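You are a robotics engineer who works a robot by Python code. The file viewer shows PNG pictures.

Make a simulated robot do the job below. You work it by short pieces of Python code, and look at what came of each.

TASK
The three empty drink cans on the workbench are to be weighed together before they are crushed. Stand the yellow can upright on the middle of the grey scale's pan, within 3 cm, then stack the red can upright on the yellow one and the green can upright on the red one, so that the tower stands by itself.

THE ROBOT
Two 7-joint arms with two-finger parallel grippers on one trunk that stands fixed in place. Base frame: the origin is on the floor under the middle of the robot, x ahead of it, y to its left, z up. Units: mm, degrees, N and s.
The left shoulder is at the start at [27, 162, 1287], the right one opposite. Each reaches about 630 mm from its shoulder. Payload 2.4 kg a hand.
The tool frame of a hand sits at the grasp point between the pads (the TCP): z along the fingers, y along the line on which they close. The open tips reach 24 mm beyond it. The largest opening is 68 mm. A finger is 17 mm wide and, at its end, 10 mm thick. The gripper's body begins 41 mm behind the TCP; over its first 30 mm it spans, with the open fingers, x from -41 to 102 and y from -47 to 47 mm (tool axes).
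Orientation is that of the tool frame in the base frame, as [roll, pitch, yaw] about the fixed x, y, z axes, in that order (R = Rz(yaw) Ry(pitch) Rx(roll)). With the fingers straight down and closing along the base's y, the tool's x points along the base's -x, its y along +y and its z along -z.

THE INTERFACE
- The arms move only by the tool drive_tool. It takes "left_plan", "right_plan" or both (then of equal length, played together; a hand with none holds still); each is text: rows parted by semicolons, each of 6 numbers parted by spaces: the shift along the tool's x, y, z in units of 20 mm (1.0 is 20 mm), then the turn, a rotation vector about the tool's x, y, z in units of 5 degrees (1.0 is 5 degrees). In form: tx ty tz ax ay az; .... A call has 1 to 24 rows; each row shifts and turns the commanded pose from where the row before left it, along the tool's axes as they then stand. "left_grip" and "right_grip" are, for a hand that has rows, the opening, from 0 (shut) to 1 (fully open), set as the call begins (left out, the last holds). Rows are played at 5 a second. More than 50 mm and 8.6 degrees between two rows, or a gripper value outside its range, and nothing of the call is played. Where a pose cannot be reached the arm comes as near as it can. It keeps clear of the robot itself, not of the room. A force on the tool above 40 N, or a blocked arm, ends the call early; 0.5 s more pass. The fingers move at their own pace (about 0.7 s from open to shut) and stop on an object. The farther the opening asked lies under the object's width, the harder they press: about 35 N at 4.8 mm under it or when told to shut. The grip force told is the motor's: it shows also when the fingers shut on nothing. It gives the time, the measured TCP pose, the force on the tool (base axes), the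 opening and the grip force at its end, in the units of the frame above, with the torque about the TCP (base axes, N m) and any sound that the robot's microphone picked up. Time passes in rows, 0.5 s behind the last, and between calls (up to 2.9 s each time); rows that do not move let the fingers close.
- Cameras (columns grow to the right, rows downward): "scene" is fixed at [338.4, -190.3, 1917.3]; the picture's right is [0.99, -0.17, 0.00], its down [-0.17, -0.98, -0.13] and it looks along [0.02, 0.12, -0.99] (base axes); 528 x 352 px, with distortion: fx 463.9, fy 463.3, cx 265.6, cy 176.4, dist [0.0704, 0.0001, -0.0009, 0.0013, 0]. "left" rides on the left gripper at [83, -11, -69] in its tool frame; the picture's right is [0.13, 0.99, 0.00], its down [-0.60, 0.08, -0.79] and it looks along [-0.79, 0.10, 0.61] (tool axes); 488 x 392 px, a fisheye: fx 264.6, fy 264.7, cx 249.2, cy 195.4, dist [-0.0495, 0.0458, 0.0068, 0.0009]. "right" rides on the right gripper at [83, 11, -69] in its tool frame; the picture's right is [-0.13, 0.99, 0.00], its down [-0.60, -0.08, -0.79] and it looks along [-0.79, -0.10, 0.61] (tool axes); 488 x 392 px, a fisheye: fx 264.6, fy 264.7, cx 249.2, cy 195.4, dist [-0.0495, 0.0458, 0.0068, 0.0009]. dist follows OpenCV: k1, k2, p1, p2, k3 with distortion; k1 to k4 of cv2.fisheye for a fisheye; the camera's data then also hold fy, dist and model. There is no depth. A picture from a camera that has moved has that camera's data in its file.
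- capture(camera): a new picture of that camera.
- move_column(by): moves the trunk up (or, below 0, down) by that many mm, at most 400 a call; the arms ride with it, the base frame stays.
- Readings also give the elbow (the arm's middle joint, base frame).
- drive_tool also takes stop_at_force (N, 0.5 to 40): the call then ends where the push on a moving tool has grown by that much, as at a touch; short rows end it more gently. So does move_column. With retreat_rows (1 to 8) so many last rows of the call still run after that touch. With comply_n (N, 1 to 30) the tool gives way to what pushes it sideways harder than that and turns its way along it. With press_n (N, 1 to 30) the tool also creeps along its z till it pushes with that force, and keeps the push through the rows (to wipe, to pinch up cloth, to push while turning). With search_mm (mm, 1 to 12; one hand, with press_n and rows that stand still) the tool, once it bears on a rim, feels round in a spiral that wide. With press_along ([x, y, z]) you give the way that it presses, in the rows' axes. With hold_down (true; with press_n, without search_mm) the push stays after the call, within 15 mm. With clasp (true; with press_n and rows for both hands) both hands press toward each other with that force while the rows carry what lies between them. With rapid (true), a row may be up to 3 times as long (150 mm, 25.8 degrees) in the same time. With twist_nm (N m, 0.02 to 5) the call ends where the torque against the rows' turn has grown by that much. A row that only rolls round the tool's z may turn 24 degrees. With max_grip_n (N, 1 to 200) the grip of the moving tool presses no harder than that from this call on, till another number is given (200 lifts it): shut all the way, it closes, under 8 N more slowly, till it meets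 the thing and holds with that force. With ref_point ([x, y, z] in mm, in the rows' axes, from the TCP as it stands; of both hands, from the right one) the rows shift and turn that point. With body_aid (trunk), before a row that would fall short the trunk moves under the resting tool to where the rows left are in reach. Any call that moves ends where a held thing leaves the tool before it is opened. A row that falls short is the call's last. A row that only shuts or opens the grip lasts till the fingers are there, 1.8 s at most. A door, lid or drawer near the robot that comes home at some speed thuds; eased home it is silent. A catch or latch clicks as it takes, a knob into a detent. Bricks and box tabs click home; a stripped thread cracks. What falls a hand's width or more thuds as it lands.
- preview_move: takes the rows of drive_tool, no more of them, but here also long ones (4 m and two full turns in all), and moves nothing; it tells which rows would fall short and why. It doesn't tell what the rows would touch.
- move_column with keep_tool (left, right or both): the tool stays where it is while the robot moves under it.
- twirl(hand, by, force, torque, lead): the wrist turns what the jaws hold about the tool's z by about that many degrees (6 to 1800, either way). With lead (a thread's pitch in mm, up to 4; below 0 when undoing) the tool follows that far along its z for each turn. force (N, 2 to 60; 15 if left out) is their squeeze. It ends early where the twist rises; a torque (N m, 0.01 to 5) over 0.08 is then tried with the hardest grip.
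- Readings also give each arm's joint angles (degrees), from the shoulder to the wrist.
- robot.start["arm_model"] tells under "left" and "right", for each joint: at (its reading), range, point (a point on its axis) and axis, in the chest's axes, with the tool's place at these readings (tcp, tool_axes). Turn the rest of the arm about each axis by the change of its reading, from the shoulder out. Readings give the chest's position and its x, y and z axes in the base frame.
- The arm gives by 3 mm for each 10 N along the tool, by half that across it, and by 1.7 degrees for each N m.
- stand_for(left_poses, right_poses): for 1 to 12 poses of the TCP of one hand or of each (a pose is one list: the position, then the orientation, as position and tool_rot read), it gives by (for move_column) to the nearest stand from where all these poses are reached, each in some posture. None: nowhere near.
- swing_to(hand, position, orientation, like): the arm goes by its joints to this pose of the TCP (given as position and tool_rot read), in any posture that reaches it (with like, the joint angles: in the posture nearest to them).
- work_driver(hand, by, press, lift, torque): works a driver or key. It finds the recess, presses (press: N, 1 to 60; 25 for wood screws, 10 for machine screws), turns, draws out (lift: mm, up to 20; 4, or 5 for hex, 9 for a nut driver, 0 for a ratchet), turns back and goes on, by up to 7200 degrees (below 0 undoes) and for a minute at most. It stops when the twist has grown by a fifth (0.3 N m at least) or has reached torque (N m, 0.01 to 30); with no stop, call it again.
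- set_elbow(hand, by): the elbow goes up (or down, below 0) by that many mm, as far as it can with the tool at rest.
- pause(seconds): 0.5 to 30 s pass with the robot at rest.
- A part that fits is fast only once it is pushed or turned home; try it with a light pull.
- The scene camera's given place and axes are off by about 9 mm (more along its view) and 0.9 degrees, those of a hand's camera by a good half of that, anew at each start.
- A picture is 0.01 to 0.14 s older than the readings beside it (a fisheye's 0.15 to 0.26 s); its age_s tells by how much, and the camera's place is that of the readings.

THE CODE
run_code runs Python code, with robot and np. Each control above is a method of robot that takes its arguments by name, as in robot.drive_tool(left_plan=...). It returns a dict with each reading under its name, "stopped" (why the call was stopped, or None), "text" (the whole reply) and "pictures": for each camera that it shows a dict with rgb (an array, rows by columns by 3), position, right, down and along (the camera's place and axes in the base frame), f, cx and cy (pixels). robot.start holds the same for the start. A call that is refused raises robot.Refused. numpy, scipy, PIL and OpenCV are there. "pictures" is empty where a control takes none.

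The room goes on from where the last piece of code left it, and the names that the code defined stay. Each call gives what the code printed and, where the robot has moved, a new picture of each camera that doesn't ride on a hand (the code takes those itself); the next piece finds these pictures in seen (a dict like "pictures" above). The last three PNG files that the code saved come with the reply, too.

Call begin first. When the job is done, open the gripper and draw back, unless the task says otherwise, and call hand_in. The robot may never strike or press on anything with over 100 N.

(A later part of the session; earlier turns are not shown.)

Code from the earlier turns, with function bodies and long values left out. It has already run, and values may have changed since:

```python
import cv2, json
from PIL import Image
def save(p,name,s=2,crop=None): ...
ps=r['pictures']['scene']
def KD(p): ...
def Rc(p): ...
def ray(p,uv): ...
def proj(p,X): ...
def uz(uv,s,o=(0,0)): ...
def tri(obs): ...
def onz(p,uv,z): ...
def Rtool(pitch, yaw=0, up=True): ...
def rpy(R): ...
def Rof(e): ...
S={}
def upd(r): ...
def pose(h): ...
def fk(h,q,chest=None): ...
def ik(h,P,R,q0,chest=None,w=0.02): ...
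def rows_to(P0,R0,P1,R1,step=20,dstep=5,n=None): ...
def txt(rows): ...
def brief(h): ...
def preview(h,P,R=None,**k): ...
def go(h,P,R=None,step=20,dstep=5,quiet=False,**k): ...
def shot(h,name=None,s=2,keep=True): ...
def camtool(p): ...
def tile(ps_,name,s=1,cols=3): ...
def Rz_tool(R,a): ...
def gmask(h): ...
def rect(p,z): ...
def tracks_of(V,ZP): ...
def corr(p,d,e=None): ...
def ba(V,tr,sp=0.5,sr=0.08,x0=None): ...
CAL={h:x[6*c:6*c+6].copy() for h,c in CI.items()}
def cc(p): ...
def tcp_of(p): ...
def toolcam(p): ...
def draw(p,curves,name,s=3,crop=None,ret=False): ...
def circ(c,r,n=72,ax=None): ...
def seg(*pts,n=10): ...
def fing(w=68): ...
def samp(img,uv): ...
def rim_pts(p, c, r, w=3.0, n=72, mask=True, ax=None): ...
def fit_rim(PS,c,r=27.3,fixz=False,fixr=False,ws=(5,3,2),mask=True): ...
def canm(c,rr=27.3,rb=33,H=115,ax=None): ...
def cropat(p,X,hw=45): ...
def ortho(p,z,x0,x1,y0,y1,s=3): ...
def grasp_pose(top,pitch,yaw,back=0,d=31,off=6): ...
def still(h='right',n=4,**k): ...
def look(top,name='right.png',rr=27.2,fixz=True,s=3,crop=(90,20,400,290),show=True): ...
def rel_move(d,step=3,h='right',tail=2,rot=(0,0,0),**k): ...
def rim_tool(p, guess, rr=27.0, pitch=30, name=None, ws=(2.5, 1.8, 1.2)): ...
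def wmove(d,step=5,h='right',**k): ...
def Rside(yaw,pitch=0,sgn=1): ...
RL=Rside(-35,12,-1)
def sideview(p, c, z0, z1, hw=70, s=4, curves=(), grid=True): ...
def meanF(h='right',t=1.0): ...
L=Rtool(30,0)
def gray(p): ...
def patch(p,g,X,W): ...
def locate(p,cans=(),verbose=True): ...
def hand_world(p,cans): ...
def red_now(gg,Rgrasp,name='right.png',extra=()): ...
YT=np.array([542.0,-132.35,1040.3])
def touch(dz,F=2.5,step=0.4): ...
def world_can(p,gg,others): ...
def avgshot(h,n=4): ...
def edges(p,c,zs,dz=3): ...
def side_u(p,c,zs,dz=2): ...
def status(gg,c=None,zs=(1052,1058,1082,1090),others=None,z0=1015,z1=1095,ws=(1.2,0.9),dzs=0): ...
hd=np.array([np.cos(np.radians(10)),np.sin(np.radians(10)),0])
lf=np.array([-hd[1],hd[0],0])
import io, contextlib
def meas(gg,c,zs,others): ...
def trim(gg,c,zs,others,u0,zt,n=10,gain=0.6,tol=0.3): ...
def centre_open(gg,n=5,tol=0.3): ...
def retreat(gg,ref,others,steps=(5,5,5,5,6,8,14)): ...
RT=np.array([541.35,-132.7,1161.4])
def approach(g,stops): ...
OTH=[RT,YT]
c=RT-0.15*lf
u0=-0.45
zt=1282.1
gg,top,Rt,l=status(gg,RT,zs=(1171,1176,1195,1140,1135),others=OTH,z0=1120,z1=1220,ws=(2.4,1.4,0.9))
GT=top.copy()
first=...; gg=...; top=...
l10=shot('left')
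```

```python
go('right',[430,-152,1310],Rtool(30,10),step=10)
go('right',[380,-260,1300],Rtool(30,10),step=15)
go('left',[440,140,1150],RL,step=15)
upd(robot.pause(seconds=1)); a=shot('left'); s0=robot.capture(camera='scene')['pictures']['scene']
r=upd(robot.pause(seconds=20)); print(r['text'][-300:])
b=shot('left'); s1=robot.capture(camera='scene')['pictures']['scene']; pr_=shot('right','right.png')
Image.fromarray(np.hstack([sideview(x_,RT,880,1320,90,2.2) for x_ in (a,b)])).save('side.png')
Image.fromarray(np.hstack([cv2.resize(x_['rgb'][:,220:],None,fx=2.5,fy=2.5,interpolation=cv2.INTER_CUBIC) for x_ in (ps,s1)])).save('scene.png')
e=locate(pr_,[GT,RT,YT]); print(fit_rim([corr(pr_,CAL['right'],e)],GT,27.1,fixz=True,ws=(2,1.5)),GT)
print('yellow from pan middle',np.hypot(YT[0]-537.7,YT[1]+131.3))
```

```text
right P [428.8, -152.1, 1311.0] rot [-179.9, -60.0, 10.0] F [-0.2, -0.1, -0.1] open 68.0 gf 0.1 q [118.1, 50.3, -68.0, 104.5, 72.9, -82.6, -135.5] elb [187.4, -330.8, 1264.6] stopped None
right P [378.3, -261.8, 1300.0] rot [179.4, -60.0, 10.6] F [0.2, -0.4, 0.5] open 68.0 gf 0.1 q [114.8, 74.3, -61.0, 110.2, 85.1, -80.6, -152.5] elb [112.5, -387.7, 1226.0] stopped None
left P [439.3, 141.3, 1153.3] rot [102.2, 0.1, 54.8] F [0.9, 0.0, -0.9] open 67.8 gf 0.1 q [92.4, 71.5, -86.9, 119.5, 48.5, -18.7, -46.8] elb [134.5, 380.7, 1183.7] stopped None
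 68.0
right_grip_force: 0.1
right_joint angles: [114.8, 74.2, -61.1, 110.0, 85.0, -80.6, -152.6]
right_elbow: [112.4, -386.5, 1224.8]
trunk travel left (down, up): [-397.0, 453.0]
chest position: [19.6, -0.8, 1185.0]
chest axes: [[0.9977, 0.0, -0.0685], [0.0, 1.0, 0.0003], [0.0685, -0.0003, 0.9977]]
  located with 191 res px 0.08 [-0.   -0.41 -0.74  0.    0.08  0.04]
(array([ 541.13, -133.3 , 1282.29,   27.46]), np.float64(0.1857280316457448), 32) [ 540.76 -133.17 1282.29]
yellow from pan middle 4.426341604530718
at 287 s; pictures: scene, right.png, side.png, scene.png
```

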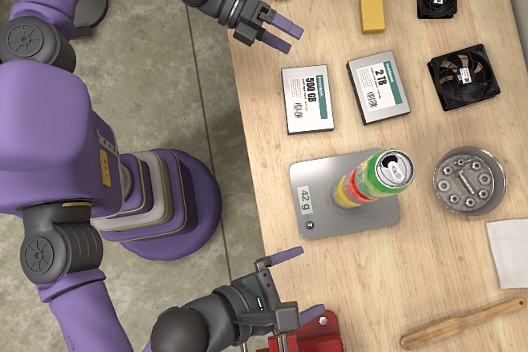

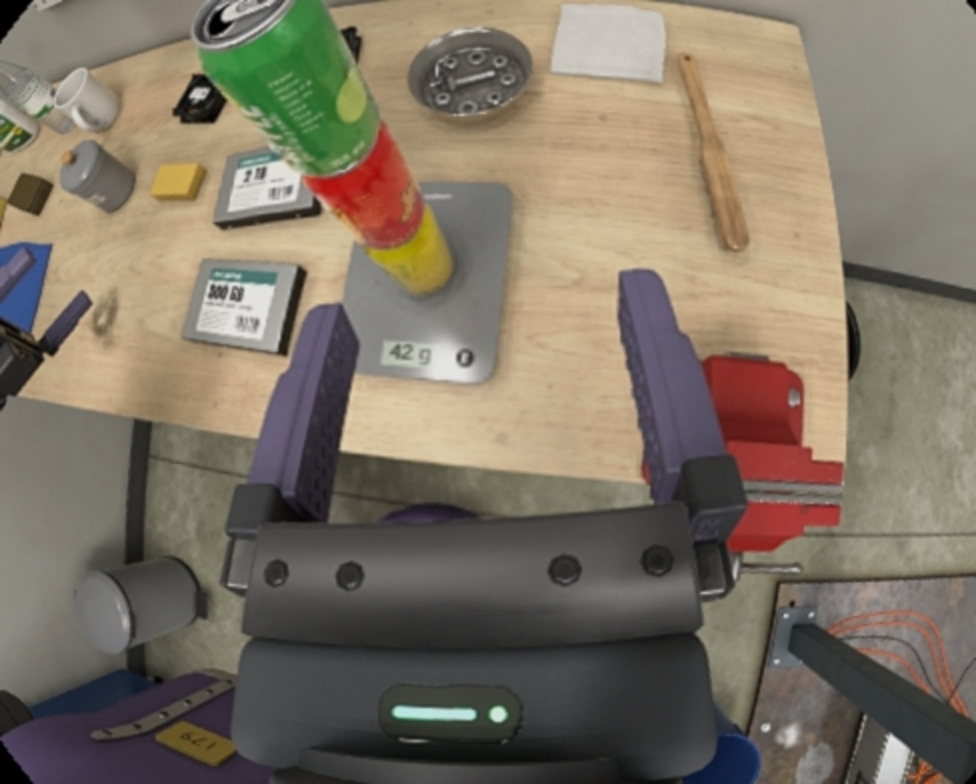

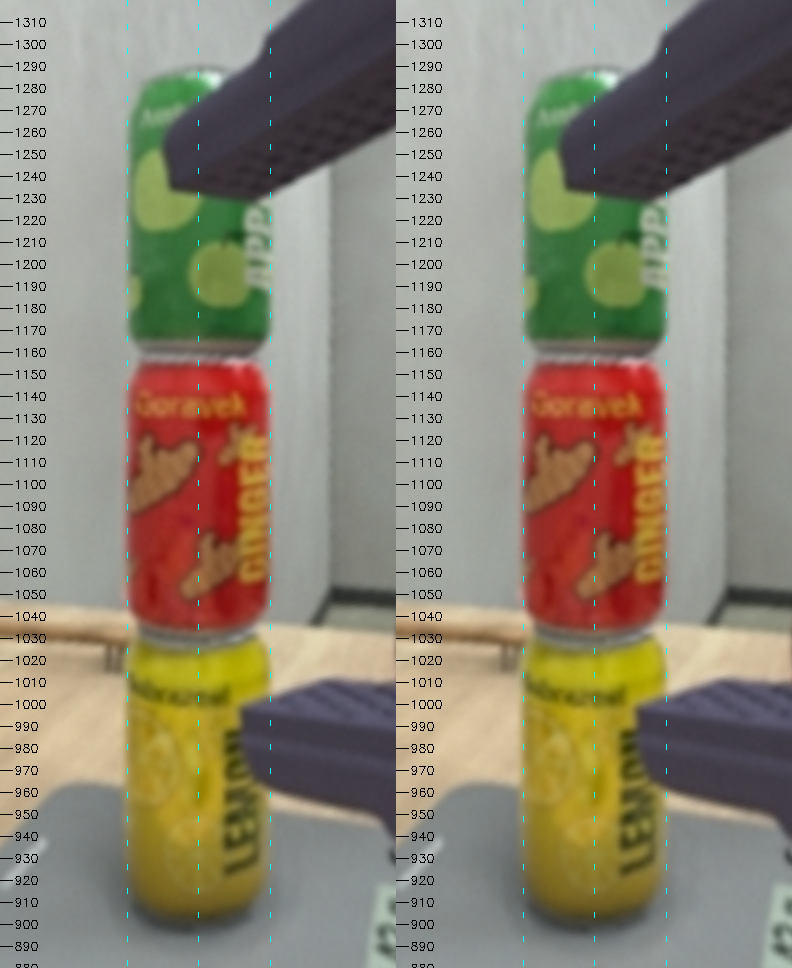

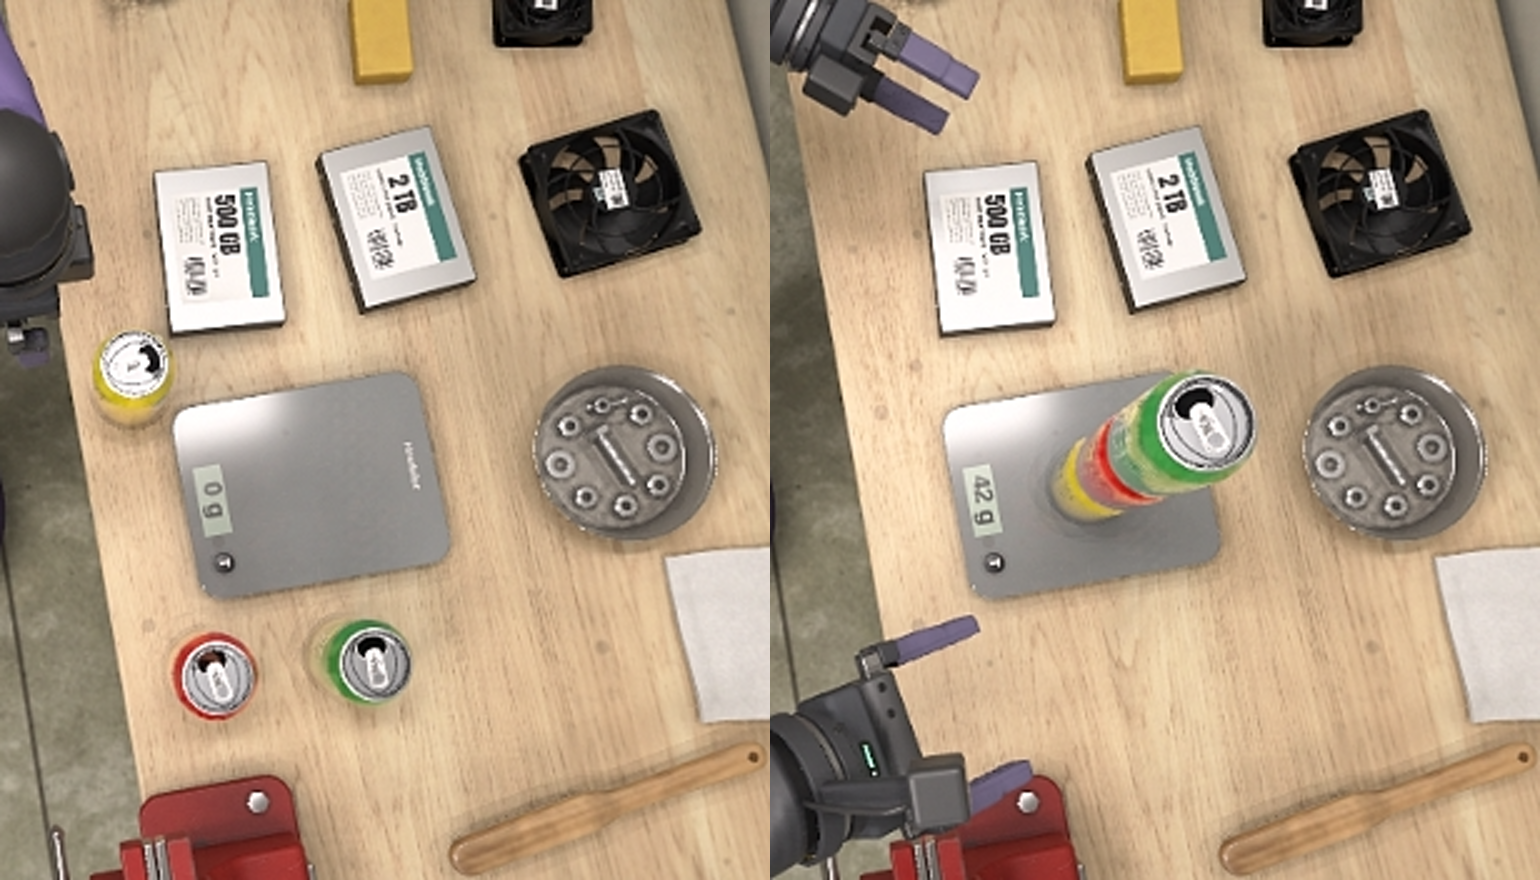

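Request:
hand_in()

```text
Handed in.
```

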